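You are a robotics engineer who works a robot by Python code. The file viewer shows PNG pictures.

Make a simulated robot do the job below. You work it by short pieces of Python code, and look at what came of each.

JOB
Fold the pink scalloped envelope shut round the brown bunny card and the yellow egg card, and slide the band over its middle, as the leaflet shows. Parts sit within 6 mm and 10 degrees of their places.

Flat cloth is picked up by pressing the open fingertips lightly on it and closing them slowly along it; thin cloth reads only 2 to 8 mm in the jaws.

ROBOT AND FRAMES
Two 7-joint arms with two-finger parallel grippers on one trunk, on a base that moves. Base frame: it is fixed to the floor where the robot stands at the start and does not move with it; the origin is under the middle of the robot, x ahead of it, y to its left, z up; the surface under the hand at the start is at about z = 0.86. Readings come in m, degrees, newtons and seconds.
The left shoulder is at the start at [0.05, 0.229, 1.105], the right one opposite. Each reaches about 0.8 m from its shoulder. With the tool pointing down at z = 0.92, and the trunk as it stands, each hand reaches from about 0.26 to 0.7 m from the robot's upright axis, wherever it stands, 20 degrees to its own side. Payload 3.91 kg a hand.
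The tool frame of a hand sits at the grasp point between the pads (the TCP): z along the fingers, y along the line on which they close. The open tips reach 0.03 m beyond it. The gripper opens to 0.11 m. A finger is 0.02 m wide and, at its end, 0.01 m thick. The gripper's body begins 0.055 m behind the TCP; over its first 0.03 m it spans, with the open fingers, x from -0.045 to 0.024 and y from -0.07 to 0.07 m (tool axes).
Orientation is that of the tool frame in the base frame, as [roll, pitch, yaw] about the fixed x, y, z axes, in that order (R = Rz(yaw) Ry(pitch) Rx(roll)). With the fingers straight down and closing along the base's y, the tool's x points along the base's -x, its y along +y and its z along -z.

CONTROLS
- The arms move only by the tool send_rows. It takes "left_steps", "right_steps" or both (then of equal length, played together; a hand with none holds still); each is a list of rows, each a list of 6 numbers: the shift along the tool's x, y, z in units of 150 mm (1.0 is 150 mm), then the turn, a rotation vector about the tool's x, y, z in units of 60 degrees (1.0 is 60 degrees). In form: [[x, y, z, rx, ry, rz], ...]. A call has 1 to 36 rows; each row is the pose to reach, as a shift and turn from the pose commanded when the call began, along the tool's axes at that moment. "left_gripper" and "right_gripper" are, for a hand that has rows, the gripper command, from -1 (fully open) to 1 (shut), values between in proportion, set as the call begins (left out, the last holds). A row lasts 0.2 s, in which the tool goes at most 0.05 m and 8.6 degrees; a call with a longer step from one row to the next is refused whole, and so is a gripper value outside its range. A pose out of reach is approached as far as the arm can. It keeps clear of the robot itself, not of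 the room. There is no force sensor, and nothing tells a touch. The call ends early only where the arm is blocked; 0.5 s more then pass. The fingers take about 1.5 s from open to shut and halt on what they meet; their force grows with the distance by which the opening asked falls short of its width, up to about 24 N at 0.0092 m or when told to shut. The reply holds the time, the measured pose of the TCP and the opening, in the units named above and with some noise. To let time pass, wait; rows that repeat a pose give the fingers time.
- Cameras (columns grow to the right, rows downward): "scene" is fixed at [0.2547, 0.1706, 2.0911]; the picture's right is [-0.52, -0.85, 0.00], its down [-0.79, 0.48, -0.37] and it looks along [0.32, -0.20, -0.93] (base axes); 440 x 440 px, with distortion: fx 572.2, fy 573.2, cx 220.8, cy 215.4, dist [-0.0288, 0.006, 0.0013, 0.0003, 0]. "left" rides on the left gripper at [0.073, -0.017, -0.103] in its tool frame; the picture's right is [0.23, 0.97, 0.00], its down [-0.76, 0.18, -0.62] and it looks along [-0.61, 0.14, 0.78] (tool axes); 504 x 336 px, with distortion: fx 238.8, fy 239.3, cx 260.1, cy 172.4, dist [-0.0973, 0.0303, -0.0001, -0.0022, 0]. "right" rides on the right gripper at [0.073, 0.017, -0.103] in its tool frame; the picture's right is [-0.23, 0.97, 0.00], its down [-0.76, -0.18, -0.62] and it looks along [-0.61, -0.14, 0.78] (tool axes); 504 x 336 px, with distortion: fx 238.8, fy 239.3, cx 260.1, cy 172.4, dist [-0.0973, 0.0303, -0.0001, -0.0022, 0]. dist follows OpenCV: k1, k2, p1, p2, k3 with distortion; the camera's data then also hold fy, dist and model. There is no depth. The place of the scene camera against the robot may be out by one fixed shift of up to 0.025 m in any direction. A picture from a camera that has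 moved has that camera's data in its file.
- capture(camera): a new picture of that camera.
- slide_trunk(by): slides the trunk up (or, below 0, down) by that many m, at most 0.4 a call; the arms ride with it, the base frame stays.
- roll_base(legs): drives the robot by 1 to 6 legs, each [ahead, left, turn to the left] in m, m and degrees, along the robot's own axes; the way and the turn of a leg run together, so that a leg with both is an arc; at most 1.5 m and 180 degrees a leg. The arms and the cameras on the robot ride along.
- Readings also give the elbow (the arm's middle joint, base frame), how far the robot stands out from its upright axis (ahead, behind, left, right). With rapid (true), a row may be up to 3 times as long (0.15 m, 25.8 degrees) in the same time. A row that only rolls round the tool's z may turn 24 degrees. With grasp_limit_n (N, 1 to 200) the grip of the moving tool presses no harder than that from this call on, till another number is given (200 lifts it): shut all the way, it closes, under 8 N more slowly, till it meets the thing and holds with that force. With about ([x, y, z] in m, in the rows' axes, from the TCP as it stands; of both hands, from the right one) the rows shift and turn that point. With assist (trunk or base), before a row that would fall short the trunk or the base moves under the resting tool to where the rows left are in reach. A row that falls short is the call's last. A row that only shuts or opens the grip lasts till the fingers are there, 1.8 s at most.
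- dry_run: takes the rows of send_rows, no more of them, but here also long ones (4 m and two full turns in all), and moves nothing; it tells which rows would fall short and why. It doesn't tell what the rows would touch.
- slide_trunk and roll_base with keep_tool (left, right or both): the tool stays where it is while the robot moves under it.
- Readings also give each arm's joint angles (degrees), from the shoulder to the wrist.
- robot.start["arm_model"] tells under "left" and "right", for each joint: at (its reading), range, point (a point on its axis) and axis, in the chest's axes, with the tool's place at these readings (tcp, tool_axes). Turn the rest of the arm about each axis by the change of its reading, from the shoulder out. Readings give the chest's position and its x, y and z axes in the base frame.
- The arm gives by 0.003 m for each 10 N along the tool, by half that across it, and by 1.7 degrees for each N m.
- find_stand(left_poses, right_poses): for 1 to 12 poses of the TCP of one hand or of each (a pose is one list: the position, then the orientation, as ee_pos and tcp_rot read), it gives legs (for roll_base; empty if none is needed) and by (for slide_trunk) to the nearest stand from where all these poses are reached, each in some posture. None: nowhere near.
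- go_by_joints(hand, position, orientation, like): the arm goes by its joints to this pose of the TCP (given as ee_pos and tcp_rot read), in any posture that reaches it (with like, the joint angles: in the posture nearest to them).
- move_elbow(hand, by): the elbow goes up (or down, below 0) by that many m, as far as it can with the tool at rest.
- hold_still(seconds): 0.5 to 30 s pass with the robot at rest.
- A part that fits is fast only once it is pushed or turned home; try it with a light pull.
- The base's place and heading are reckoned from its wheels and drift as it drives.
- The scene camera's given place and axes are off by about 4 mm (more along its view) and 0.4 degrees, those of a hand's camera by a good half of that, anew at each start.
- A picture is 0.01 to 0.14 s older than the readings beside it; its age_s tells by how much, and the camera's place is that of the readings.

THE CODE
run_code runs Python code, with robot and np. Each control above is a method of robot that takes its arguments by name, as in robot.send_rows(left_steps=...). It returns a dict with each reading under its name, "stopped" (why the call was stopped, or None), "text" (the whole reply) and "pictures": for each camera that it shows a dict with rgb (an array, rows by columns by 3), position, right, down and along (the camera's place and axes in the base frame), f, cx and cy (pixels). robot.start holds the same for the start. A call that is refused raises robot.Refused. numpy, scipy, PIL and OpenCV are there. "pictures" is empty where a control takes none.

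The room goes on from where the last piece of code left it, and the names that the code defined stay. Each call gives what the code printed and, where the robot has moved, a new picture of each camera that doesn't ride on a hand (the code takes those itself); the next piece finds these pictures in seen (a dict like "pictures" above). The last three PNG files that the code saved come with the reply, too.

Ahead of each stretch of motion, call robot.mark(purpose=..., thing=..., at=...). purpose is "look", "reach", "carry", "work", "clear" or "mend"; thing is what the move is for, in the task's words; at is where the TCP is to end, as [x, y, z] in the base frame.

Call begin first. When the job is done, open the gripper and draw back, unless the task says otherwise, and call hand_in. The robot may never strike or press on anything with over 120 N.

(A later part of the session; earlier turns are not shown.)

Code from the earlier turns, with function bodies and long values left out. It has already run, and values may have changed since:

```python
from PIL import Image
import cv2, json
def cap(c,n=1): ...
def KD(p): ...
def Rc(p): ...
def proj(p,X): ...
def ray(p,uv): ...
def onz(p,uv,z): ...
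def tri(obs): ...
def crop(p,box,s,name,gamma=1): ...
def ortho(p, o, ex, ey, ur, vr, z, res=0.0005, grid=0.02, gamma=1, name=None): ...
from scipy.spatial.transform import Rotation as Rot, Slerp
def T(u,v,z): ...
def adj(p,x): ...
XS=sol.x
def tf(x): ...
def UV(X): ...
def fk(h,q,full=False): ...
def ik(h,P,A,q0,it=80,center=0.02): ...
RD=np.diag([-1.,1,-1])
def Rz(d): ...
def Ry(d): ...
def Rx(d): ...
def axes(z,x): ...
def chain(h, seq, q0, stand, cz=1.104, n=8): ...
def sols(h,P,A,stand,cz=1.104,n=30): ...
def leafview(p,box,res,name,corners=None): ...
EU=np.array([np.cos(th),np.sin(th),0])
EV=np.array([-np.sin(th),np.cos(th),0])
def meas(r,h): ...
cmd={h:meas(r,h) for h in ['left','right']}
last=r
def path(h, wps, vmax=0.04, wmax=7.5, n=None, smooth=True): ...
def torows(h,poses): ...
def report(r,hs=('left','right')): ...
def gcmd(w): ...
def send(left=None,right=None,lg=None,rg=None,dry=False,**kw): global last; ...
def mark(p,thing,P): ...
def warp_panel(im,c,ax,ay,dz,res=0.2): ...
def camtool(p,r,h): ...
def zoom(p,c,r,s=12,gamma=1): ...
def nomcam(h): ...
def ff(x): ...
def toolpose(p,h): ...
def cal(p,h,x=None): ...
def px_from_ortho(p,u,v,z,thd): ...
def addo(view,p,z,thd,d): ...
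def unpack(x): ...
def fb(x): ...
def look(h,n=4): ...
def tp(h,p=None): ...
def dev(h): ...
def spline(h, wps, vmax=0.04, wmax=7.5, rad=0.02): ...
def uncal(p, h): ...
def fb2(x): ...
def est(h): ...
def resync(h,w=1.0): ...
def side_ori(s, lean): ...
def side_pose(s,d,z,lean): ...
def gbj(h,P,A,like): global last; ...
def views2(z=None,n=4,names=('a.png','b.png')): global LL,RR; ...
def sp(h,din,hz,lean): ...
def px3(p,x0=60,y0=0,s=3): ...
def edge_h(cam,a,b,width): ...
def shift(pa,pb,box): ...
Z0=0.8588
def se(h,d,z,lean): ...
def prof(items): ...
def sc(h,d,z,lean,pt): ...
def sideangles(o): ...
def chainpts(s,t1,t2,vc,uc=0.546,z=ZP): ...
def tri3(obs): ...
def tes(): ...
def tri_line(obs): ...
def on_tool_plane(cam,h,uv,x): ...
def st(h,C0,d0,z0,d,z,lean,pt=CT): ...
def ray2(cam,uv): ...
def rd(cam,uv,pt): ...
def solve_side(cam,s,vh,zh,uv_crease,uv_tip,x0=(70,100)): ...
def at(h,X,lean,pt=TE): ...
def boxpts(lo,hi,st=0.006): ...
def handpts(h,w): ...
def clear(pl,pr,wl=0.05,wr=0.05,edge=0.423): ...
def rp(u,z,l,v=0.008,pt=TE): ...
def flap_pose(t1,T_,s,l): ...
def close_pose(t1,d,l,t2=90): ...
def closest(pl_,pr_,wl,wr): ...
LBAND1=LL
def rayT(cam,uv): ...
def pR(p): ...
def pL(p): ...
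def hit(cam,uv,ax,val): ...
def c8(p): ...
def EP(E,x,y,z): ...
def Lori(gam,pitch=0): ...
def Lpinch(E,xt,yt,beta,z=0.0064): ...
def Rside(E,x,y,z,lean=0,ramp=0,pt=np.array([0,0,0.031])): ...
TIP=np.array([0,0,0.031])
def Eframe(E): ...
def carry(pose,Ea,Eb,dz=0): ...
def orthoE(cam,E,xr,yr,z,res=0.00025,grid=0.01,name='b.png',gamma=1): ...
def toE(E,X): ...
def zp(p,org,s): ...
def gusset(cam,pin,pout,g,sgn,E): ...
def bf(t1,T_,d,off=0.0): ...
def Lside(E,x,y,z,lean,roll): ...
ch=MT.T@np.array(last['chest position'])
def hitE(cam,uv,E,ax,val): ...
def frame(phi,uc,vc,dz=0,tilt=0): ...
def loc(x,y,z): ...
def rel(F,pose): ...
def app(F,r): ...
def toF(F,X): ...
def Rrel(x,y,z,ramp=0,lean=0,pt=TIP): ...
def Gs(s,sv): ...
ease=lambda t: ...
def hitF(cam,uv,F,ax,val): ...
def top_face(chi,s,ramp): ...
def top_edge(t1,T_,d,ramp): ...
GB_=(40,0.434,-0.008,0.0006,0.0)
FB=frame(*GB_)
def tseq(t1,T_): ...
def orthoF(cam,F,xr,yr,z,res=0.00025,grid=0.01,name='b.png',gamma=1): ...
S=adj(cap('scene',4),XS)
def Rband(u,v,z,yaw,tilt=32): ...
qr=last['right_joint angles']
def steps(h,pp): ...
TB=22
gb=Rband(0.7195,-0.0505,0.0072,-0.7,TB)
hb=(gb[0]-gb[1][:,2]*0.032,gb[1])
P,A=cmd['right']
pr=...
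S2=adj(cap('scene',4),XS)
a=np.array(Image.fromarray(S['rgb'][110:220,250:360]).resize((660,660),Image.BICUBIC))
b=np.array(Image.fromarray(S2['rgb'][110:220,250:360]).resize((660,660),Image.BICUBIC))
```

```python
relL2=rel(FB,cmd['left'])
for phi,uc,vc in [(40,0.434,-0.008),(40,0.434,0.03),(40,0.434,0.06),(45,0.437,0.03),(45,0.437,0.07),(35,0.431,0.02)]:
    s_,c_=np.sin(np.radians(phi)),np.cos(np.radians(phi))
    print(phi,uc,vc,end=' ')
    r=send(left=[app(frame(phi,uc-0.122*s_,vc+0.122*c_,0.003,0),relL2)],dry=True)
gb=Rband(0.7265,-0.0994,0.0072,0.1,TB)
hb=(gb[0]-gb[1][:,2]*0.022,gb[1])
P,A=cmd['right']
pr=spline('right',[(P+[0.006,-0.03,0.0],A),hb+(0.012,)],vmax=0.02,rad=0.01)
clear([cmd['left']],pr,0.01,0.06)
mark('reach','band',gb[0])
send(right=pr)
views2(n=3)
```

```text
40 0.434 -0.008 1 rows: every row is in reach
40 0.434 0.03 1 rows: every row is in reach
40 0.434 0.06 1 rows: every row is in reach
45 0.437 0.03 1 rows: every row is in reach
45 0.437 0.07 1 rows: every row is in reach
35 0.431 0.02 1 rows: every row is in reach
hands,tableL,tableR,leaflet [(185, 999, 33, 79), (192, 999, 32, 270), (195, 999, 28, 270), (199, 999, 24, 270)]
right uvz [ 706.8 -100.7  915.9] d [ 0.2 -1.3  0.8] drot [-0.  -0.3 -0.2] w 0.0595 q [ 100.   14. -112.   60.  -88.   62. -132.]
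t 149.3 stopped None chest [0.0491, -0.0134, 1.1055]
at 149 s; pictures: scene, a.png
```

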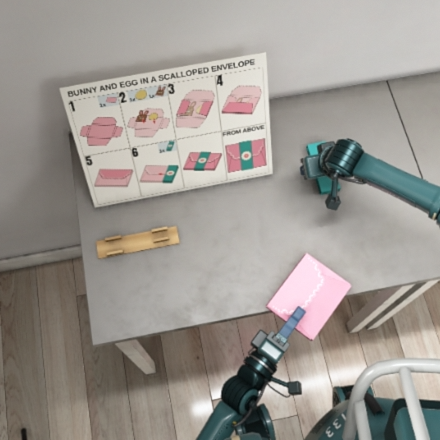

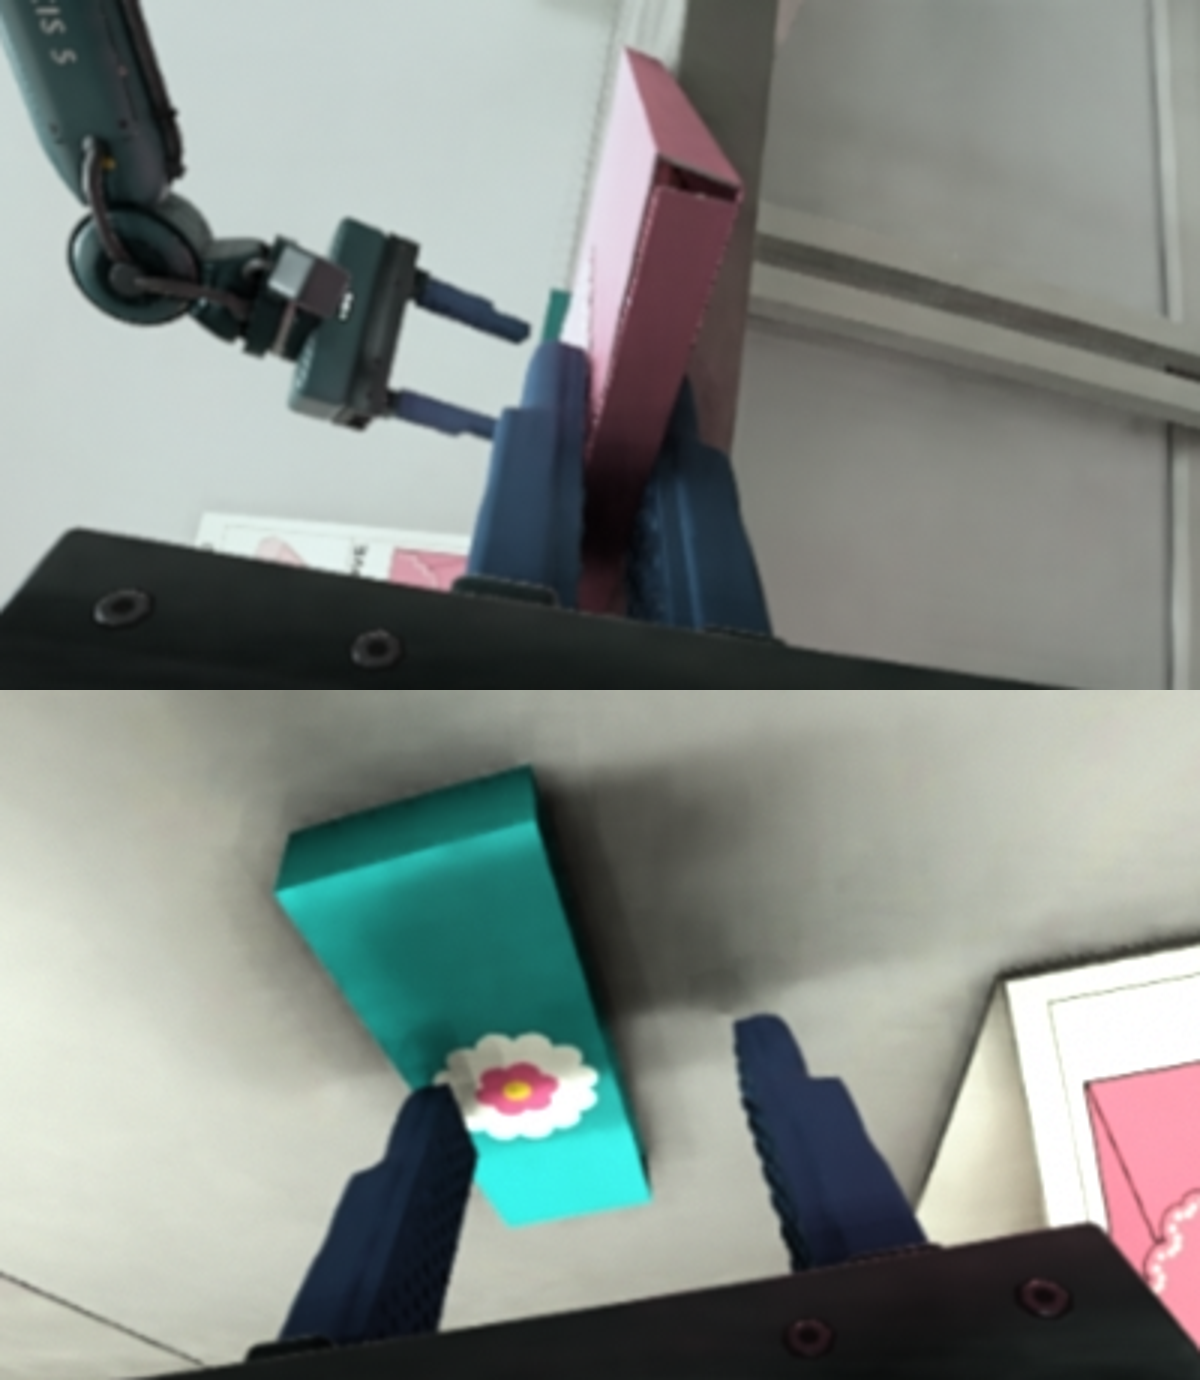

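```python
import time
print('top',[np.round(hit(RR,pR(p),2,Z0+0.0167)*1000,1) for p in [(276,891),(536,820),(652,1198),(510,1226)]])
def teal(cam):
    a=cam['rgb'].astype(int); m=(a[...,1]-a[...,0]>45)&(a[...,2]-a[...,0]>35)
    m[:,300:]=False; m[190:]=False
    ys,xs=np.nonzero(m); return round(xs.mean(),2),round(ys.mean(),2),m.sum()
print(teal(RR))
for i in range(3):
    c=look('right',1); print(teal(c)); time.sleep(0.4)
views2(n=3)
```

```text
top [array([ 663. , -144.9,  875.5]), array([663.2, -98.8, 875.5]), array([788. , -99.1, 875.5]), array([ 789.3, -144.9,  875.5])]
(np.float64(216.31), np.float64(94.09), np.int64(9186))
(np.float64(216.31), np.float64(94.17), np.int64(9145))
(np.float64(216.28), np.float64(94.18), np.int64(9121))
(np.float64(216.31), np.float64(94.06), np.int64(9187))
at 149 s; pictures: a.png
```

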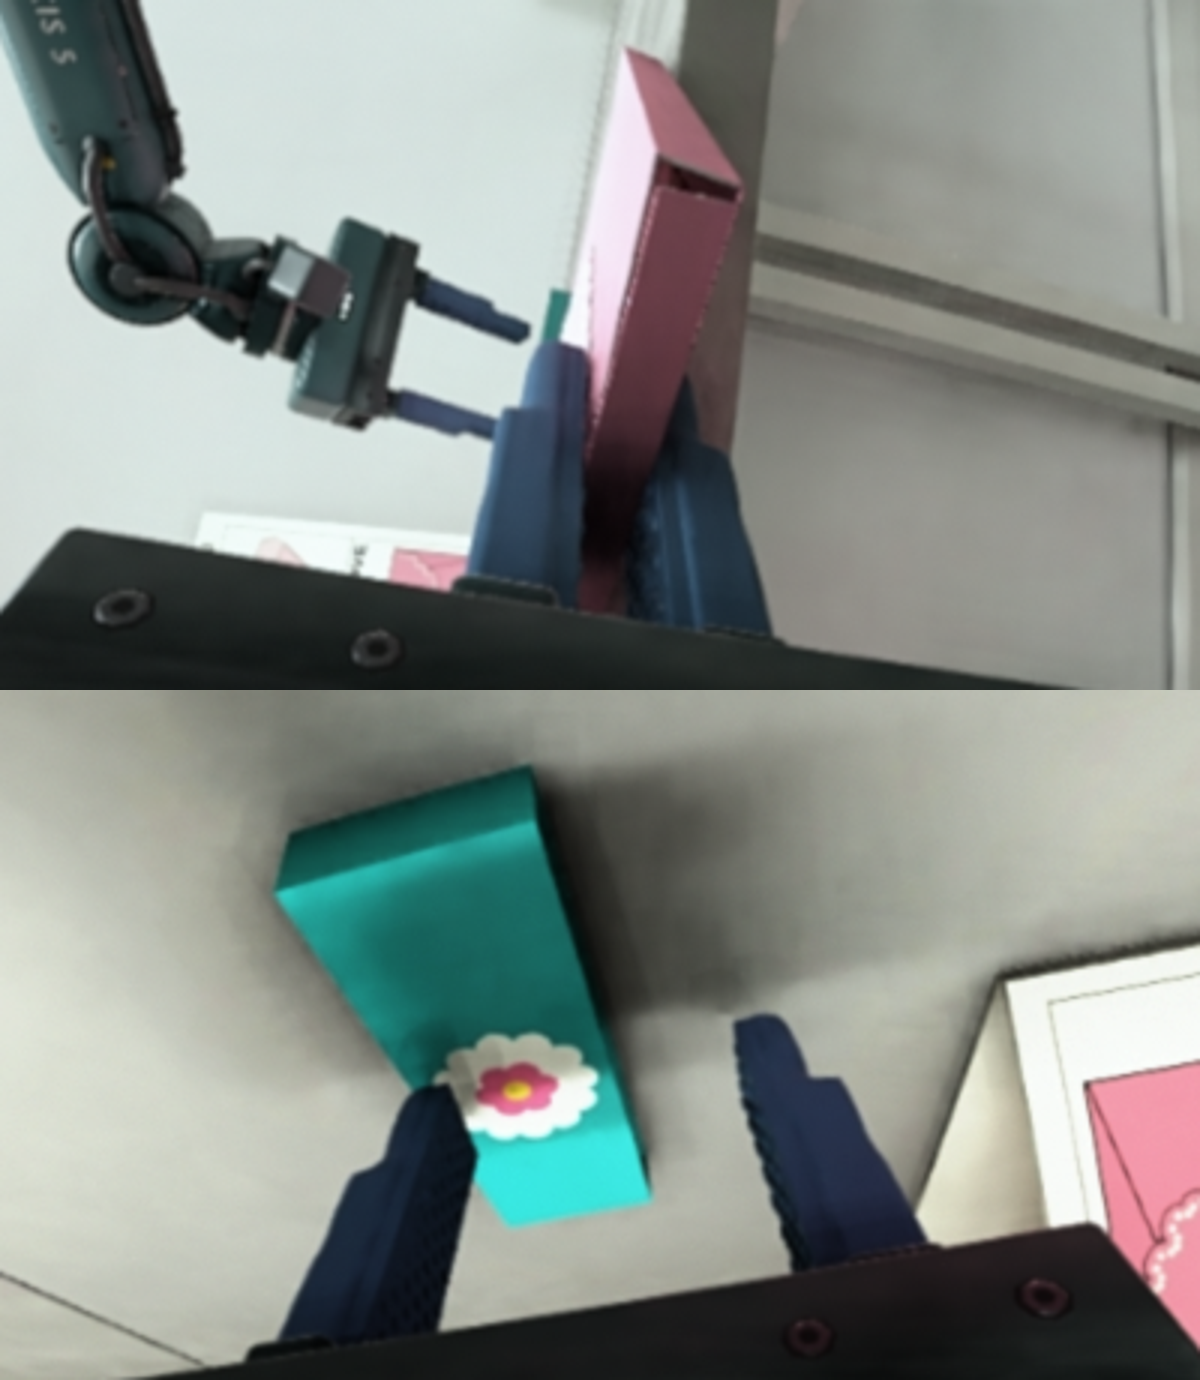

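```python
resync('right',0.5)
gb=Rband(0.7235,-0.1219,0.0072,0.0,TB)
hb=(gb[0]-gb[1][:,2]*0.021,gb[1])
pr=path('right',[hb],vmax=0.012)
mark('reach','band',gb[0])
send(right=pr)
views2(n=3)
def teal_corners(cam):
    a=cam['rgbf']; m=((a[...,1]-a[...,0]>30)&(a[...,2]-a[...,0]>22)).astype(np.uint8)
    n_,lab,st,_=cv2.connectedComponentsWithStats(m); return st
im=ortho(RR,[0,0],EU,EV,(0.63,0.81),(-0.18,-0.07),Z0+0.0167,res=0.00025,grid=0.01,name='b.png')
```

```text
right uvz [ 703.5 -122.2  913.4] d [-0.5 -0.3 -0.8] drot [-0.  -0.3 -0.1] w 0.0595 q [ 100.   18. -113.   63.  -89.   61. -133.]
t 150.2 stopped None chest [0.0491, -0.0134, 1.1055]
at 150 s; pictures: scene, a.png, b.png
```

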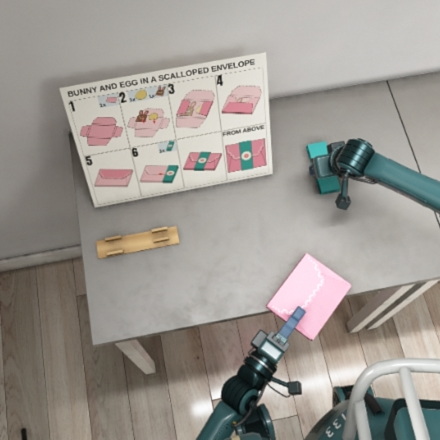

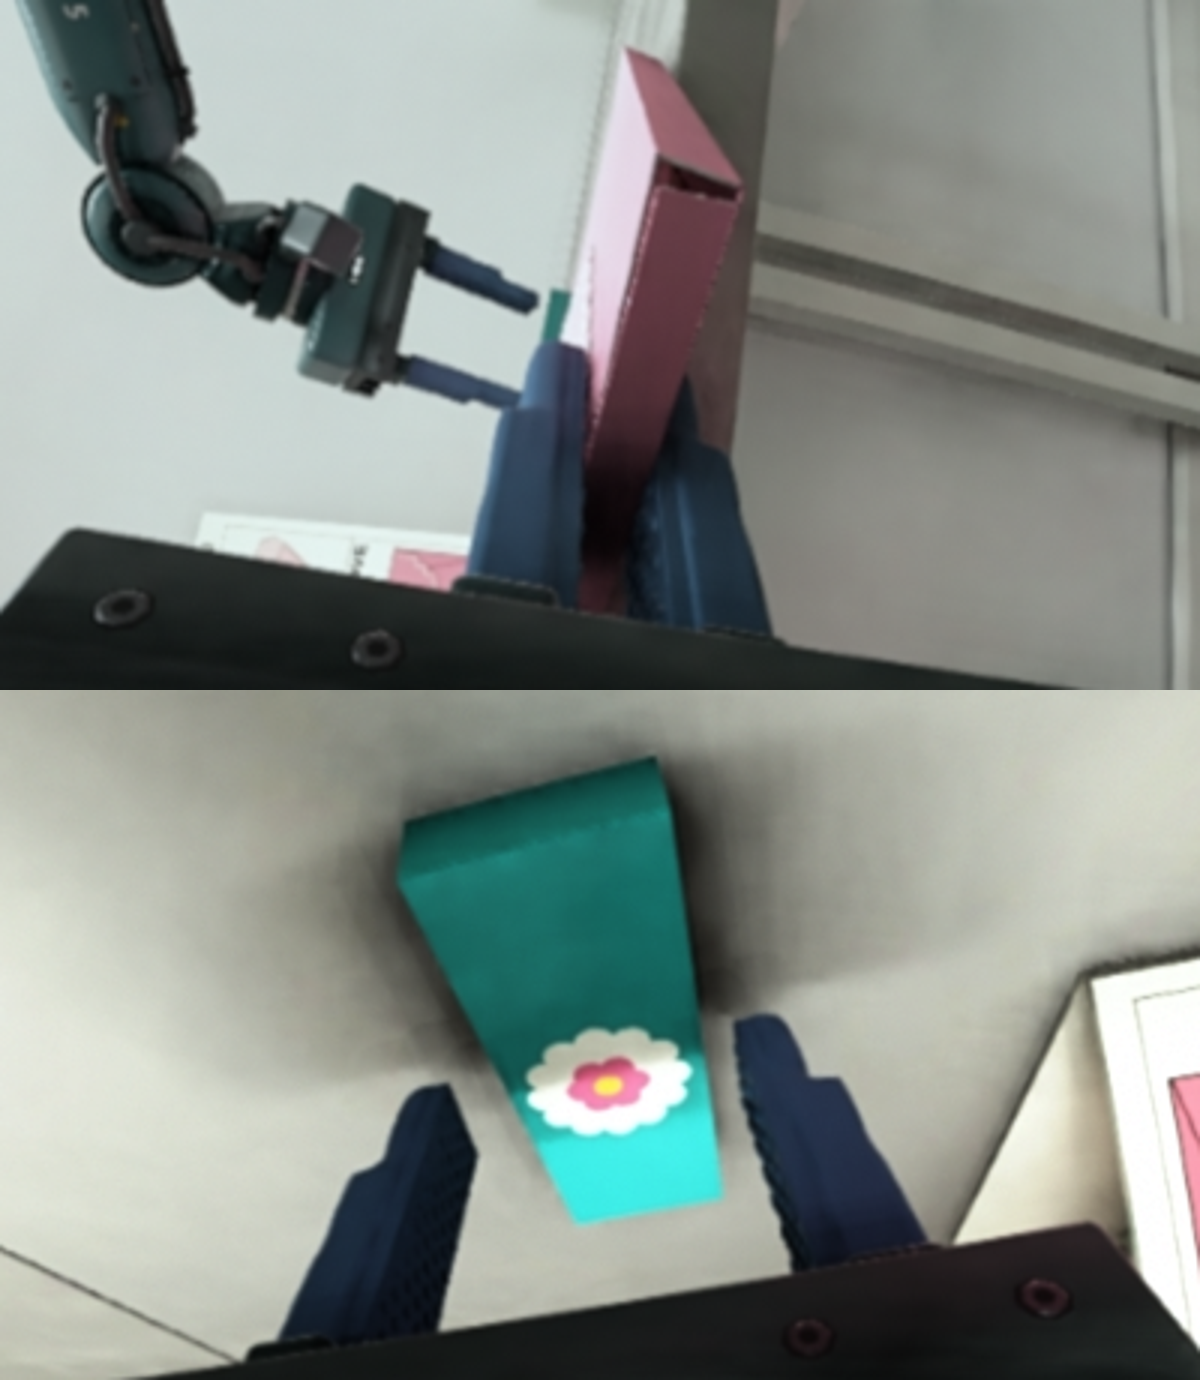

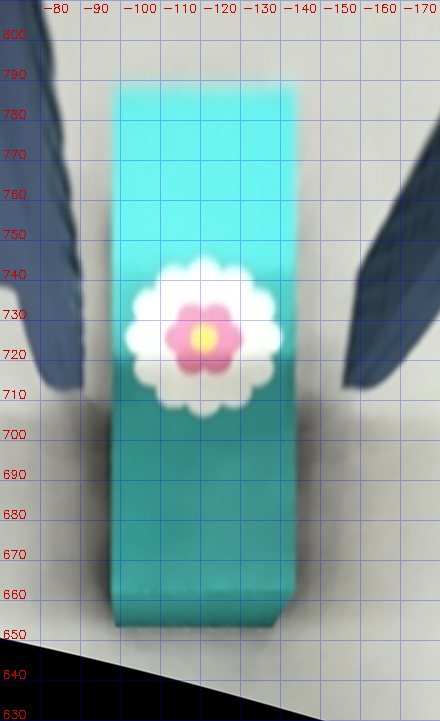

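```python
gb=Rband(0.7235,-0.1213,0.0078,0.0,TB)
pr=path('right',[gb],vmax=0.011)
mark('reach','band',gb[0])
send(right=pr)
send(right=[gb],rg=0.0,grasp_limit_n=8)
views2(n=2)
print(last['right_grip_width']); tes()
im=ortho(RR,[0,0],EU,EV,(0.63,0.81),(-0.18,-0.07),Z0+0.0167,res=0.00025,grid=0.01,name='b.png')
```

```text
right uvz [ 713.2 -121.3  894.7] d [ 1.3 -0.  -0.6] drot [-0.  -0.2 -0.1] w 0.0595 q [  97.   16. -113.   59.  -89.   60. -134.]
t 151.0 stopped None chest [0.049, -0.0134, 1.1055]
right uvz [ 713.1 -121.2  894.5] d [ 1.3  0.1 -0.8] drot [-0.09 -0.1  -0.04] w 0.0454 q [  97.   16. -113.   59.  -89.   60. -134.]
t 152.4 stopped None chest [0.0491, -0.0134, 1.1055]
0.0454
left TE [418.2  21.2 866.5]
right TE [ 733.5 -121.6  871.6]
at 152 s; pictures: scene, a.png, b.png
```

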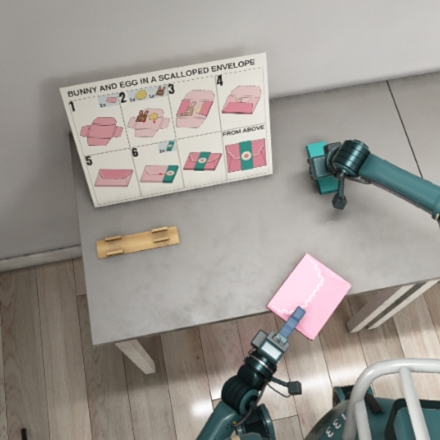

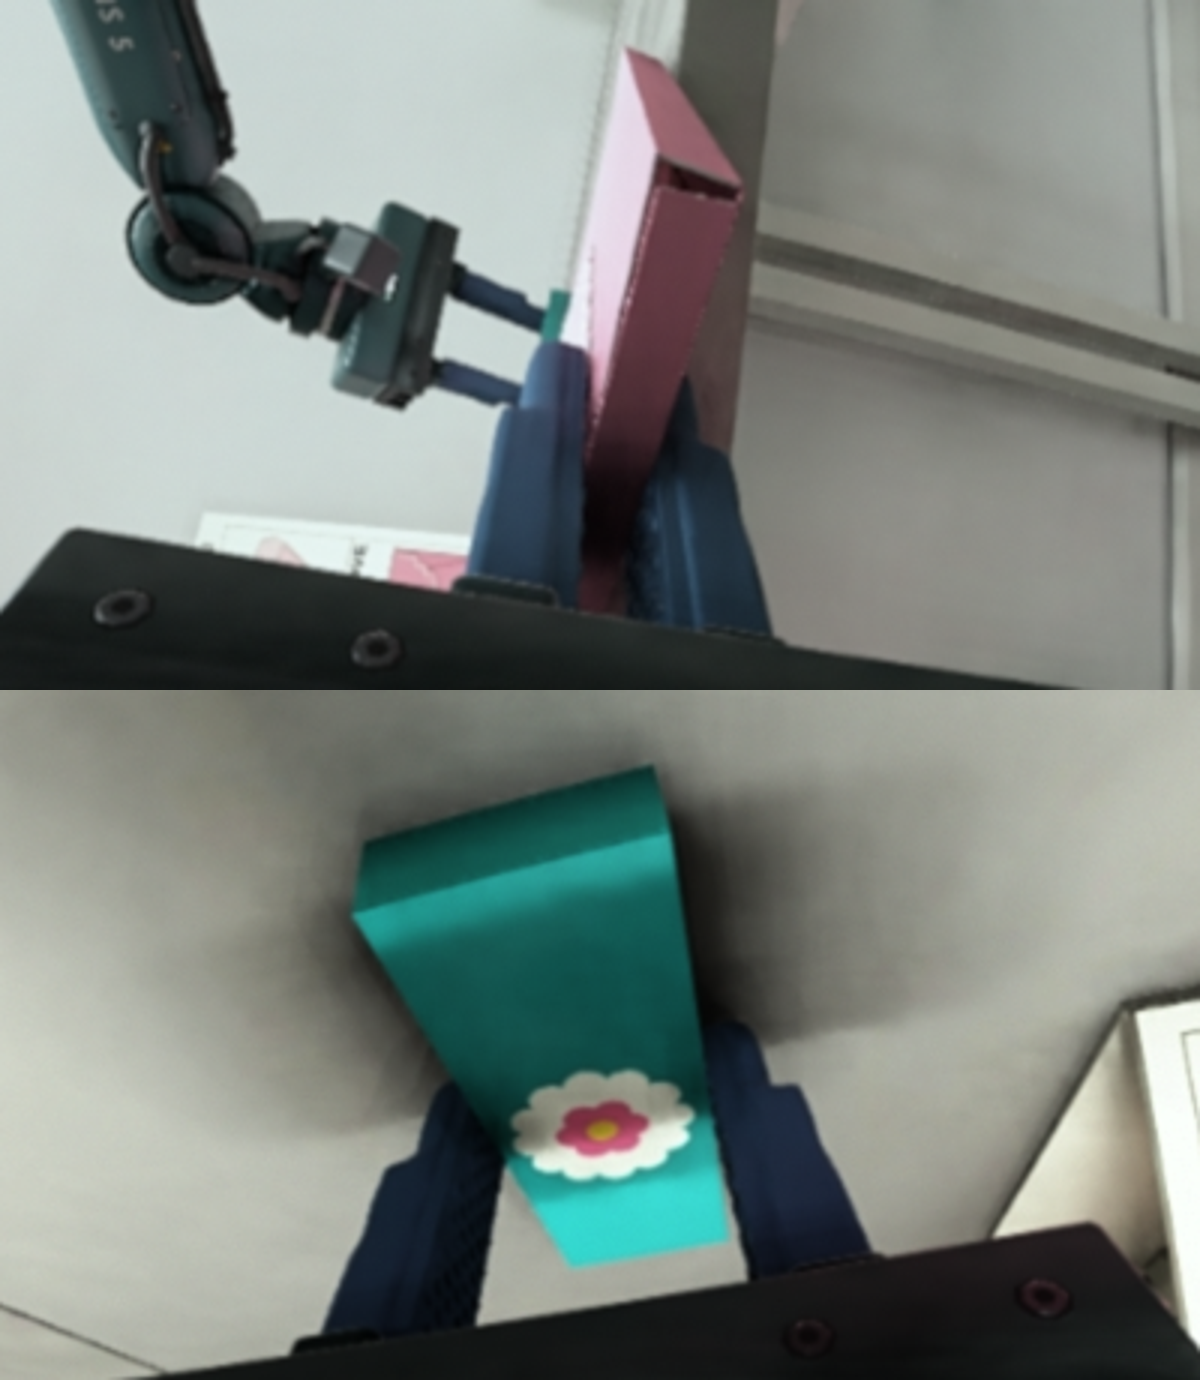

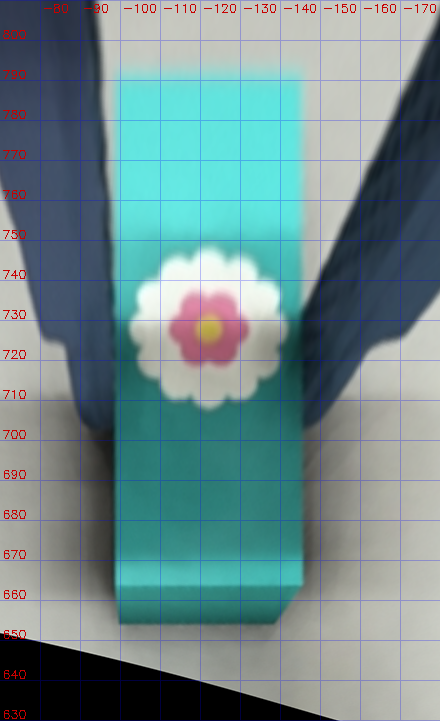

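```python
B0=frame(0,0.7260,-0.1213); relB=rel(B0,cmd['right'])
BT=(45,0.4360,0.030); FT=frame(*BT)
GR=np.array([45,BT[1]-0.124*0.7071,BT[2]+0.124*0.7071,0.0030,0.0])
n=11
def Gr(t):
    g=np.array(GB_)+(GR-np.array(GB_))*ease(t); g[3]=GB_[3]+(GR[3]-GB_[3])*min(1,t*4); return g
pl=[app(frame(*Gr(k/n)),relL2) for k in range(1,n+1)]
w=[app(frame(0,0.724,-0.1205,0.014),relB)+(0.012,),app(frame(6,0.69,-0.105,0.032),relB),app(frame(41,0.468,0.005,0.030),relB),app(frame(*BT,0.012),relB)+(0.018,),app(frame(*BT,0.0004),relB)+(0.006,)]
pr=spline('right',w,vmax=0.035,wmax=7,rad=0.012)
print(len(pl),len(pr),steps('right',pr),steps('left',pl))
clear(pl,pr,0.01,0.046)
for k,(P_,A_) in enumerate(pr):
    F_=frame(*Gr(min(1,(k+1)/n))); print(toF(F_,P_+A_@TIP),end=' ')
r=send(left=pl,right=pr,dry=True)
ins=[app(frame(45,BT[1]-d*0.7071,BT[2]+d*0.7071,0.002),relL2) for d in (0.09,0.06,0.03,0.0,-0.003)]
prs=[app(FT,Rrel(0.003,0.015,0.035)),app(FT,Rrel(0.003,0.015,0.016))]
r=send(left=pl+[pl[-1]]*(len(pr)-len(pl)+2)+ins,right=pr+prs,dry=True)
```

```text
11 14 (np.float64(0.035), np.float64(5.07)) (np.float64(0.0215), np.float64(0.71))
hands,tableL,tableR,leaflet [(210, 999, 15, 272), (205, 999, 29, 277), (199, 999, 36, 285), (194, 999, 35, 294), (193, 999, 35, 187), (189, 999, 35, 213), (180, 999, 35, 189), (170, 999, 34, 216), (158, 999, 34, 246), (148, 999, 30, 234), (134, 999, 23, 239), (120, 999, 16, 245), (117, 999, 10, 243), (114, 999, 4, 241)]
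[273.7 146.8  17.6] [262.1 134.3  31.1] [247.5 117.5  36.6] [233.8  99.3  36.4] [224.   81.2  36.1] [213.   62.4  35.8] [202.4  44.7  35.5] [188.8  27.9  35.2] [169.1  11.8  34.9] [153.6   2.4  31.4] [139.9  -0.5  23.9] [126.1  -2.2  17. ] [124.   -2.5  10.9] [124.   -2.5   5.2] 14 rows: every row is in reach
21 rows: every row is in reach
at 152 s; pictures: scene
```

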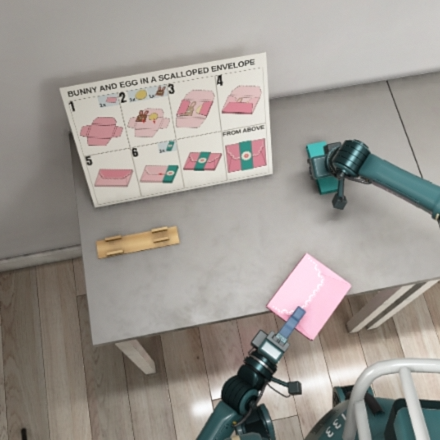

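```python
mark('carry','band',pr[-1][0])
send(left=pl,right=pr)
FR=frame(*GR)
views2(n=3)
print(last['left_grip_width'],last['right_grip_width']); tes()
```

```text
left uvz [300.8 162.5 867.6] d [ 0.2  0.6 -0.2] drot [ 0.07 -0.21 -0.1 ] w 0.0101 q [ -48.   68.  -19.  138. -129.  -28. -116.]
right uvz [425.5  20.6 895.3] d [-0.5  0.6 -0.4] drot [ 0.15 -0.28  0.06] w 0.0454 q [ 106.   19. -112.  120. -106.   56. -118.]
t 155.6 stopped None chest [0.0483, -0.0147, 1.1042]
0.0101 0.0454
left TE [329.8 146.5 867.2]
right TE [442.1  35.1 871.3]
at 156 s; pictures: scene, a.png
```

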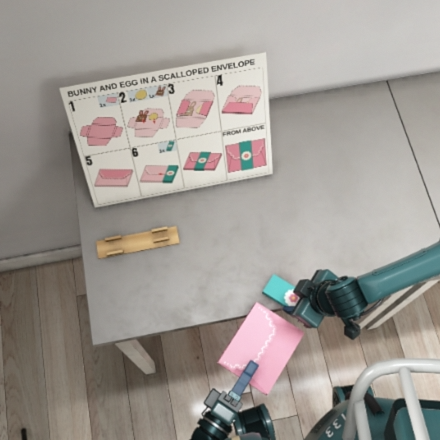

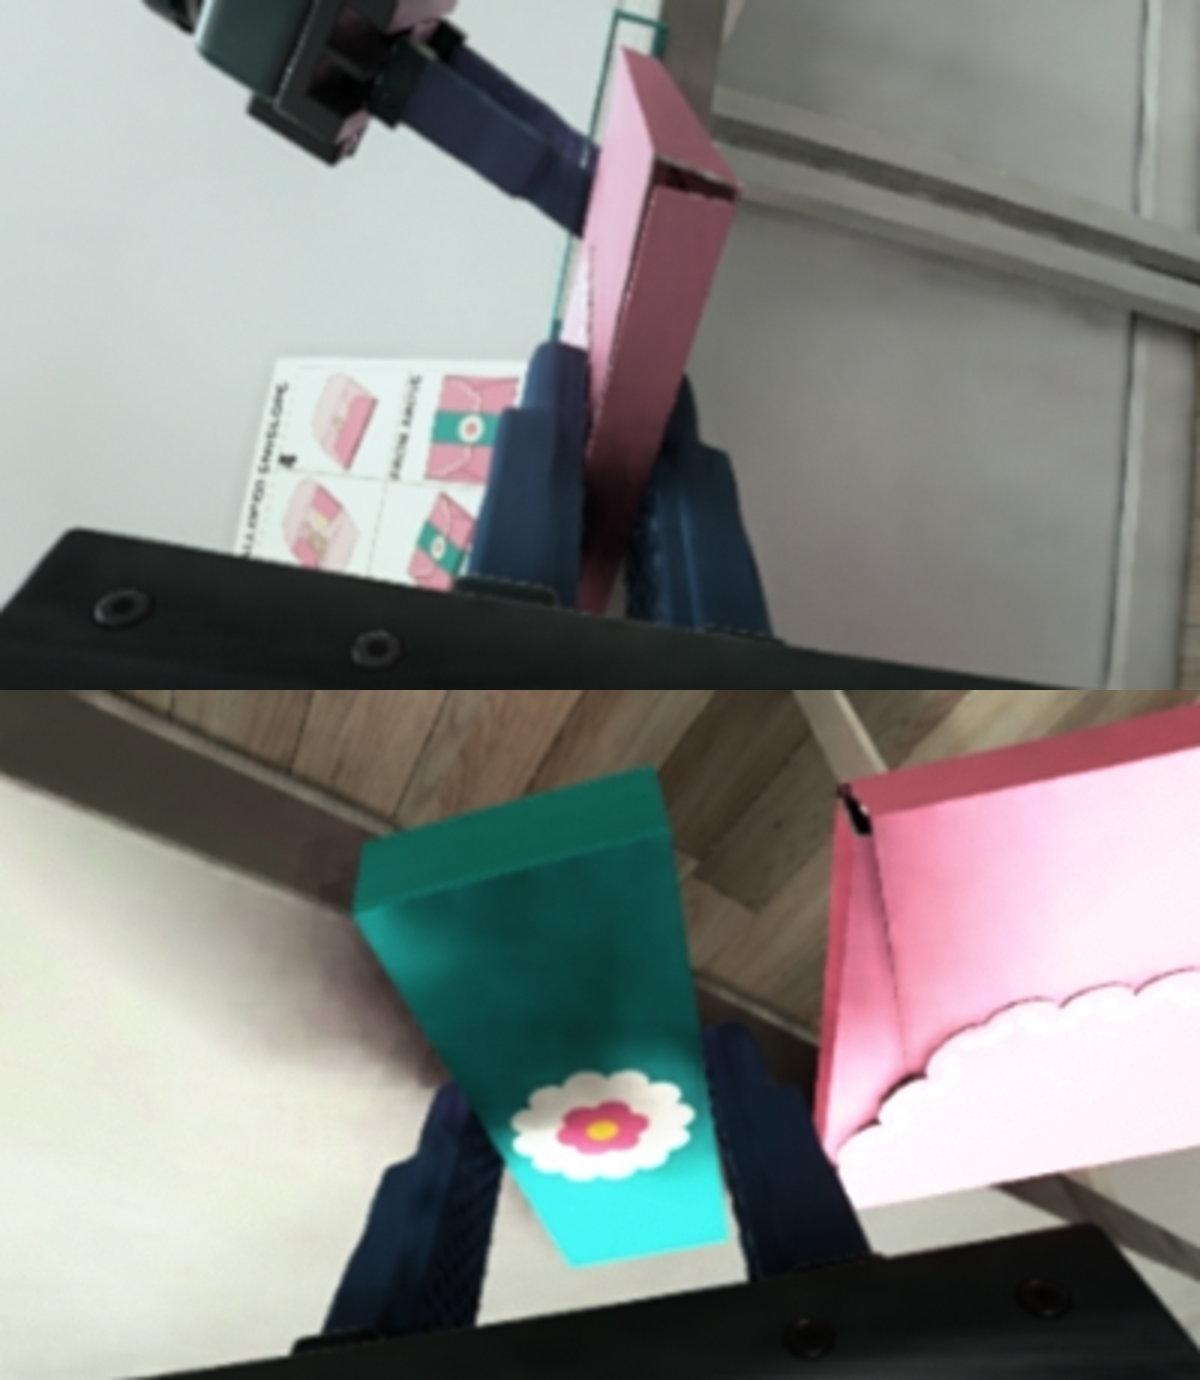

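```python
print('edge',[np.round(hit(RR,pR(p),2,Z0+0.0005)*1000,1) for p in [(0,773),(350,913),(710,1020),(1080,1220)]])
print('band top',[hitF(RR,pR(p),FT,2,0.0171) for p in [(354,913),(669,831),(728,1240),(574,1267)]],'flower',hitF(RR,pR((602,1131)),FT,2,0.0175))
print('band bot',[hitF(RR,pR(p),FT,2,0.0004) for p in [(365,843),(653,766)]])
print('env near wall top',[hitF(RR,pR(p),FT,2,0.0165) for p in [(871,818),(1195,748)]],'bot',[hitF(RR,pR(p),FT,2,0.0045) for p in [(846,783),(1195,704)]])
print('env far',[hitF(RR,pR(p),FT,2,0.0175) for p in [(860,1207),(1195,1147)]])
crop(RR,(320,10,400,80),12,'a.png',gamma=0.8)
crop(LL,(235,0,315,75),12,'b.png',gamma=0.8)
```

```text
edge [array([421.3, -78.7, 859.3]), array([422.2, -29.1, 859.3]), array([413.2,  43.2, 859.3]), array([423.6, 233.2, 859.3])]
band top [array([ 23.7, -62.3,  17.1]), array([-22.1, -62.5,  17.1]), array([-22. ,  64.6,  17.1]), array([23.3, 64.9, 17.1])] flower [ 1.   1.1 17.5]
band bot [array([ 23.6, -62.5,   0.4]), array([-22. , -62.5,   0.4])]
env near wall top [array([-49.7, -57.3,  16.5]), array([-93.1, -57.4,  16.5])] bot [array([-49.7, -55.5,   4.5]), array([-99.9, -55.7,   4.5])]
env far [array([-58.4,  57.8,  17.5]), array([-148.6,   58. ,   17.5])]
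at 156 s; pictures: a.png, b.png
```

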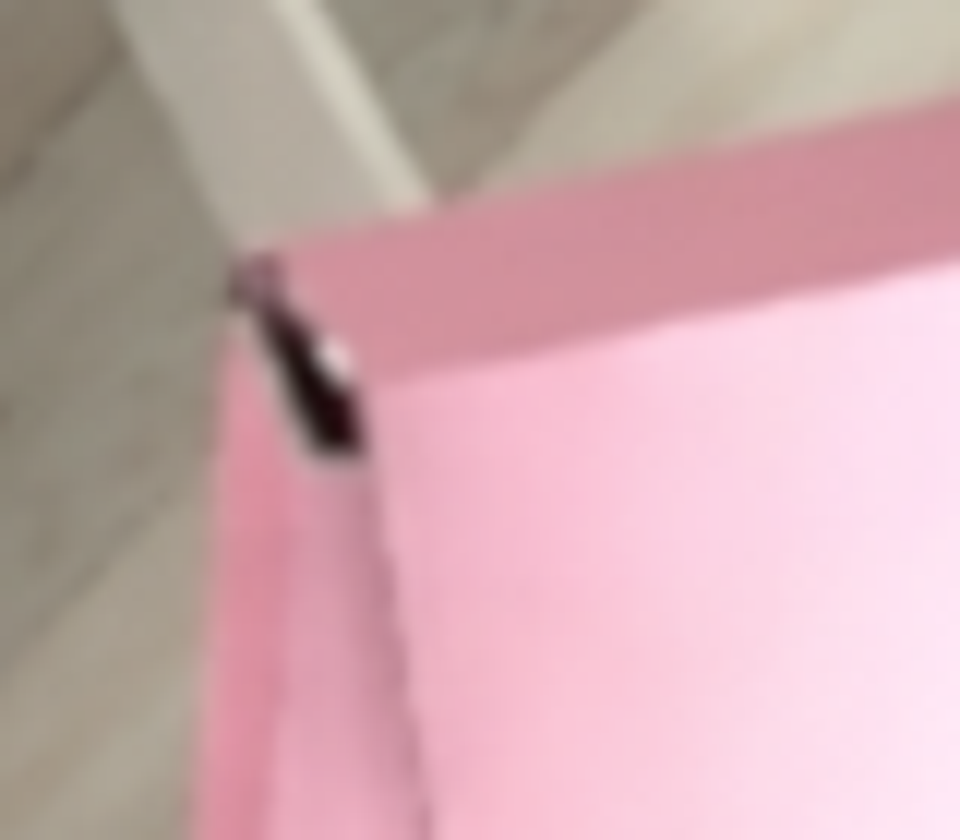

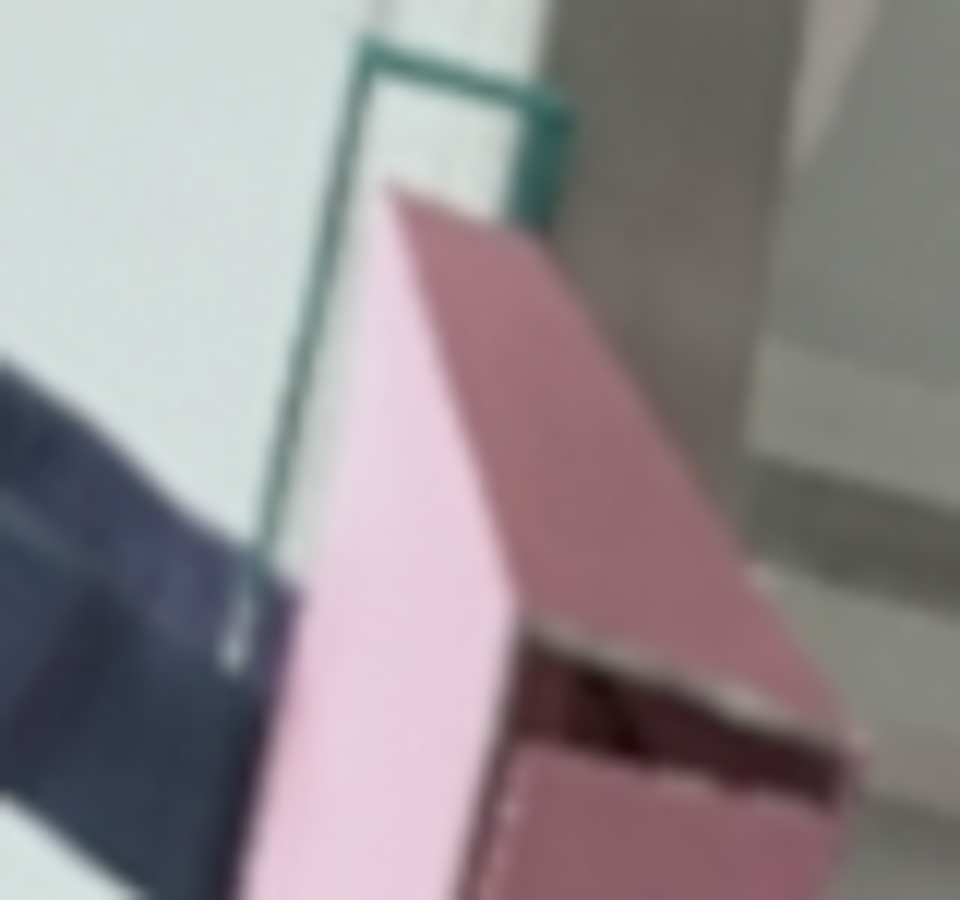

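```python
P,A=cmd['right']
hp=app(FT,Rrel(0.003,0.018,0.027)); pp=app(FT,Rrel(0.003,0.018,0.0160))
A1=Slerp([0,1],Rot.from_matrix([A,hp[1]]))(0.12).as_matrix()
up=(P+A@TIP+[0,0,0.023]-A1@TIP,A1)
w=[(P+[0,0,0.012],A,0.012),up+(0.012,),hp,pp+(0.005,)]
pr=[(P,A)]+spline('right',w,vmax=0.02,wmax=8.0,rad=0.004)
print(len(pr),steps('right',pr))
for P_,A_ in pr: print(toF(FT,P_+A_@np.array([0.01,0.03,0.031]))[2],toF(FT,P_+A_@np.array([0.01,-0.03,0.031]))[2],end=' | ')
clear([cmd['left']],pr,0.01,0.058)
r=send(right=pr,dry=True)
```

```text
16 (np.float64(0.0115), np.float64(7.98))
4.5 4.5 | 16.0 16.0 | 24.8 23.5 | 29.0 26.4 | 29.3 25.7 | 29.5 25.2 | 29.5 24.9 | 29.5 24.7 | 29.3 24.7 | 29.1 24.9 | 28.7 25.3 | 28.2 25.8 | 27.5 26.4 | 25.6 25.6 | 21.0 21.0 | 16.0 16.0 | hands,tableL,tableR,leaflet [(111, 999, 4, 237), (112, 999, 16, 243), (112, 999, 23, 248), (113, 999, 26, 252), (114, 999, 25, 253), (116, 999, 24, 254), (120, 999, 24, 256), (125, 999, 24, 259), (129, 999, 24, 255), (128, 999, 24, 249), (131, 999, 25, 243), (135, 999, 26, 238), (139, 999, 26, 233), (141, 999, 26, 229), (137, 999, 21, 227), (133, 999, 16, 224)]
16 rows: every row is in reach
at 156 s; pictures: scene
```

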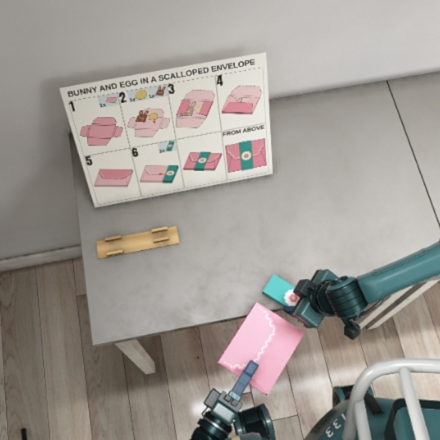

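```python
pr=pr[:-2]+[app(FT,Rrel(0.003,0.018,z)) for z in (0.0220,0.0187,0.0160)]
mark('reach','band',pr[-1][0])
send(right=pr,rg=0.058)
views2(n=3)
for i in range(2):
    Pe,Ae=est('right'); print(toF(FT,Pe+Ae@TIP))
tes()
```

```text
right uvz [450.9  41.8 907.9] d [0.1 1.2 2.1] drot [-0.14 -0.14  0.1 ] w 0.0575 q [ 104.    7. -107.   95.  -77.   74.  -51.]
t 159.4 stopped None chest [0.0481, -0.0147, 1.1066]
[ 2.5 18.6 18.2]
[ 2.5 18.6 18.2]
left TE [329.7 146.5 867.4]
right TE [457.9  33.9 877.1]
at 159 s; pictures: scene, a.png
```

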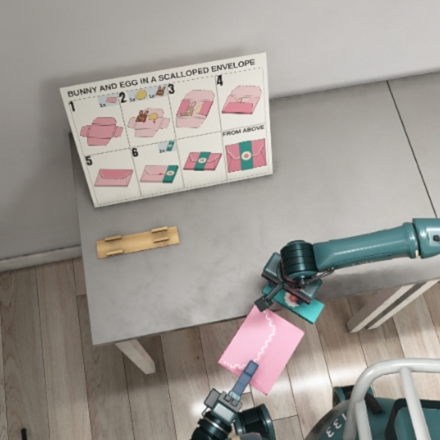

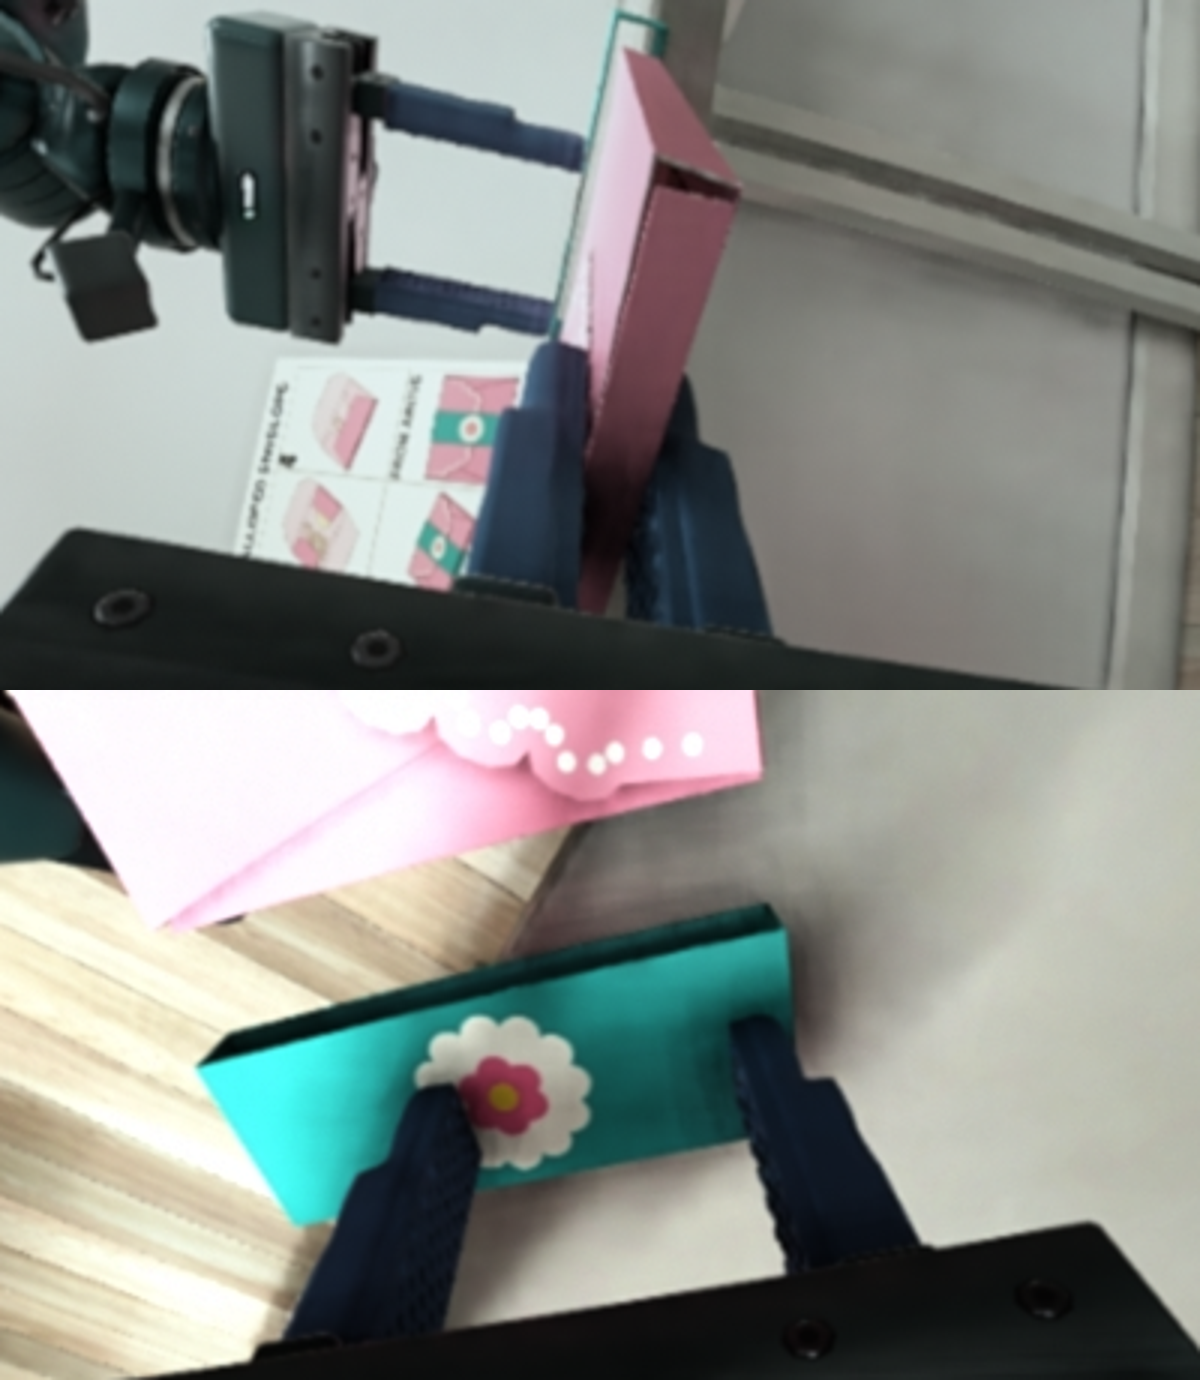

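```python
LL=look('left',10); RR=look('right',10)
def zm(cam,box,s,gamma=1,grid=5):
    x0,y0,x1,y1=box; a=cam['rgbf'][y0:y1,x0:x1]; a=np.clip(255*(a/255)**gamma,0,255).astype(np.uint8)
    im=cv2.resize(a,((x1-x0)*s,(y1-y0)*s),interpolation=cv2.INTER_CUBIC).copy()
    ov=im.copy()
    for x in range(x0,x1):
        if x%grid==0:
            X=int((x-x0+0.5)*s); cv2.line(ov,(X,0),(X,im.shape[0]),(0,0,255),1); cv2.putText(im,str(x),(X-10,10),0,0.35,(255,0,0))
    for y in range(y0,y1):
        if y%grid==0:
            Y=int((y-y0+0.5)*s); cv2.line(ov,(0,Y),(im.shape[1],Y),(0,0,255),1); cv2.putText(im,str(y),(0,Y+4),0,0.35,(255,0,0))
    return cv2.addWeighted(im,0.8,ov,0.2,0)
Image.fromarray(zm(LL,(255,0,295,32),26,0.8)).save('a.png')
Image.fromarray(np.hstack([zm(RR,(100,60,150,135),12,1.2),zm(RR,(290,15,340,90),12,1.0)])).save('b.png')
```

```text
at 159 s; pictures: a.png, b.png
```

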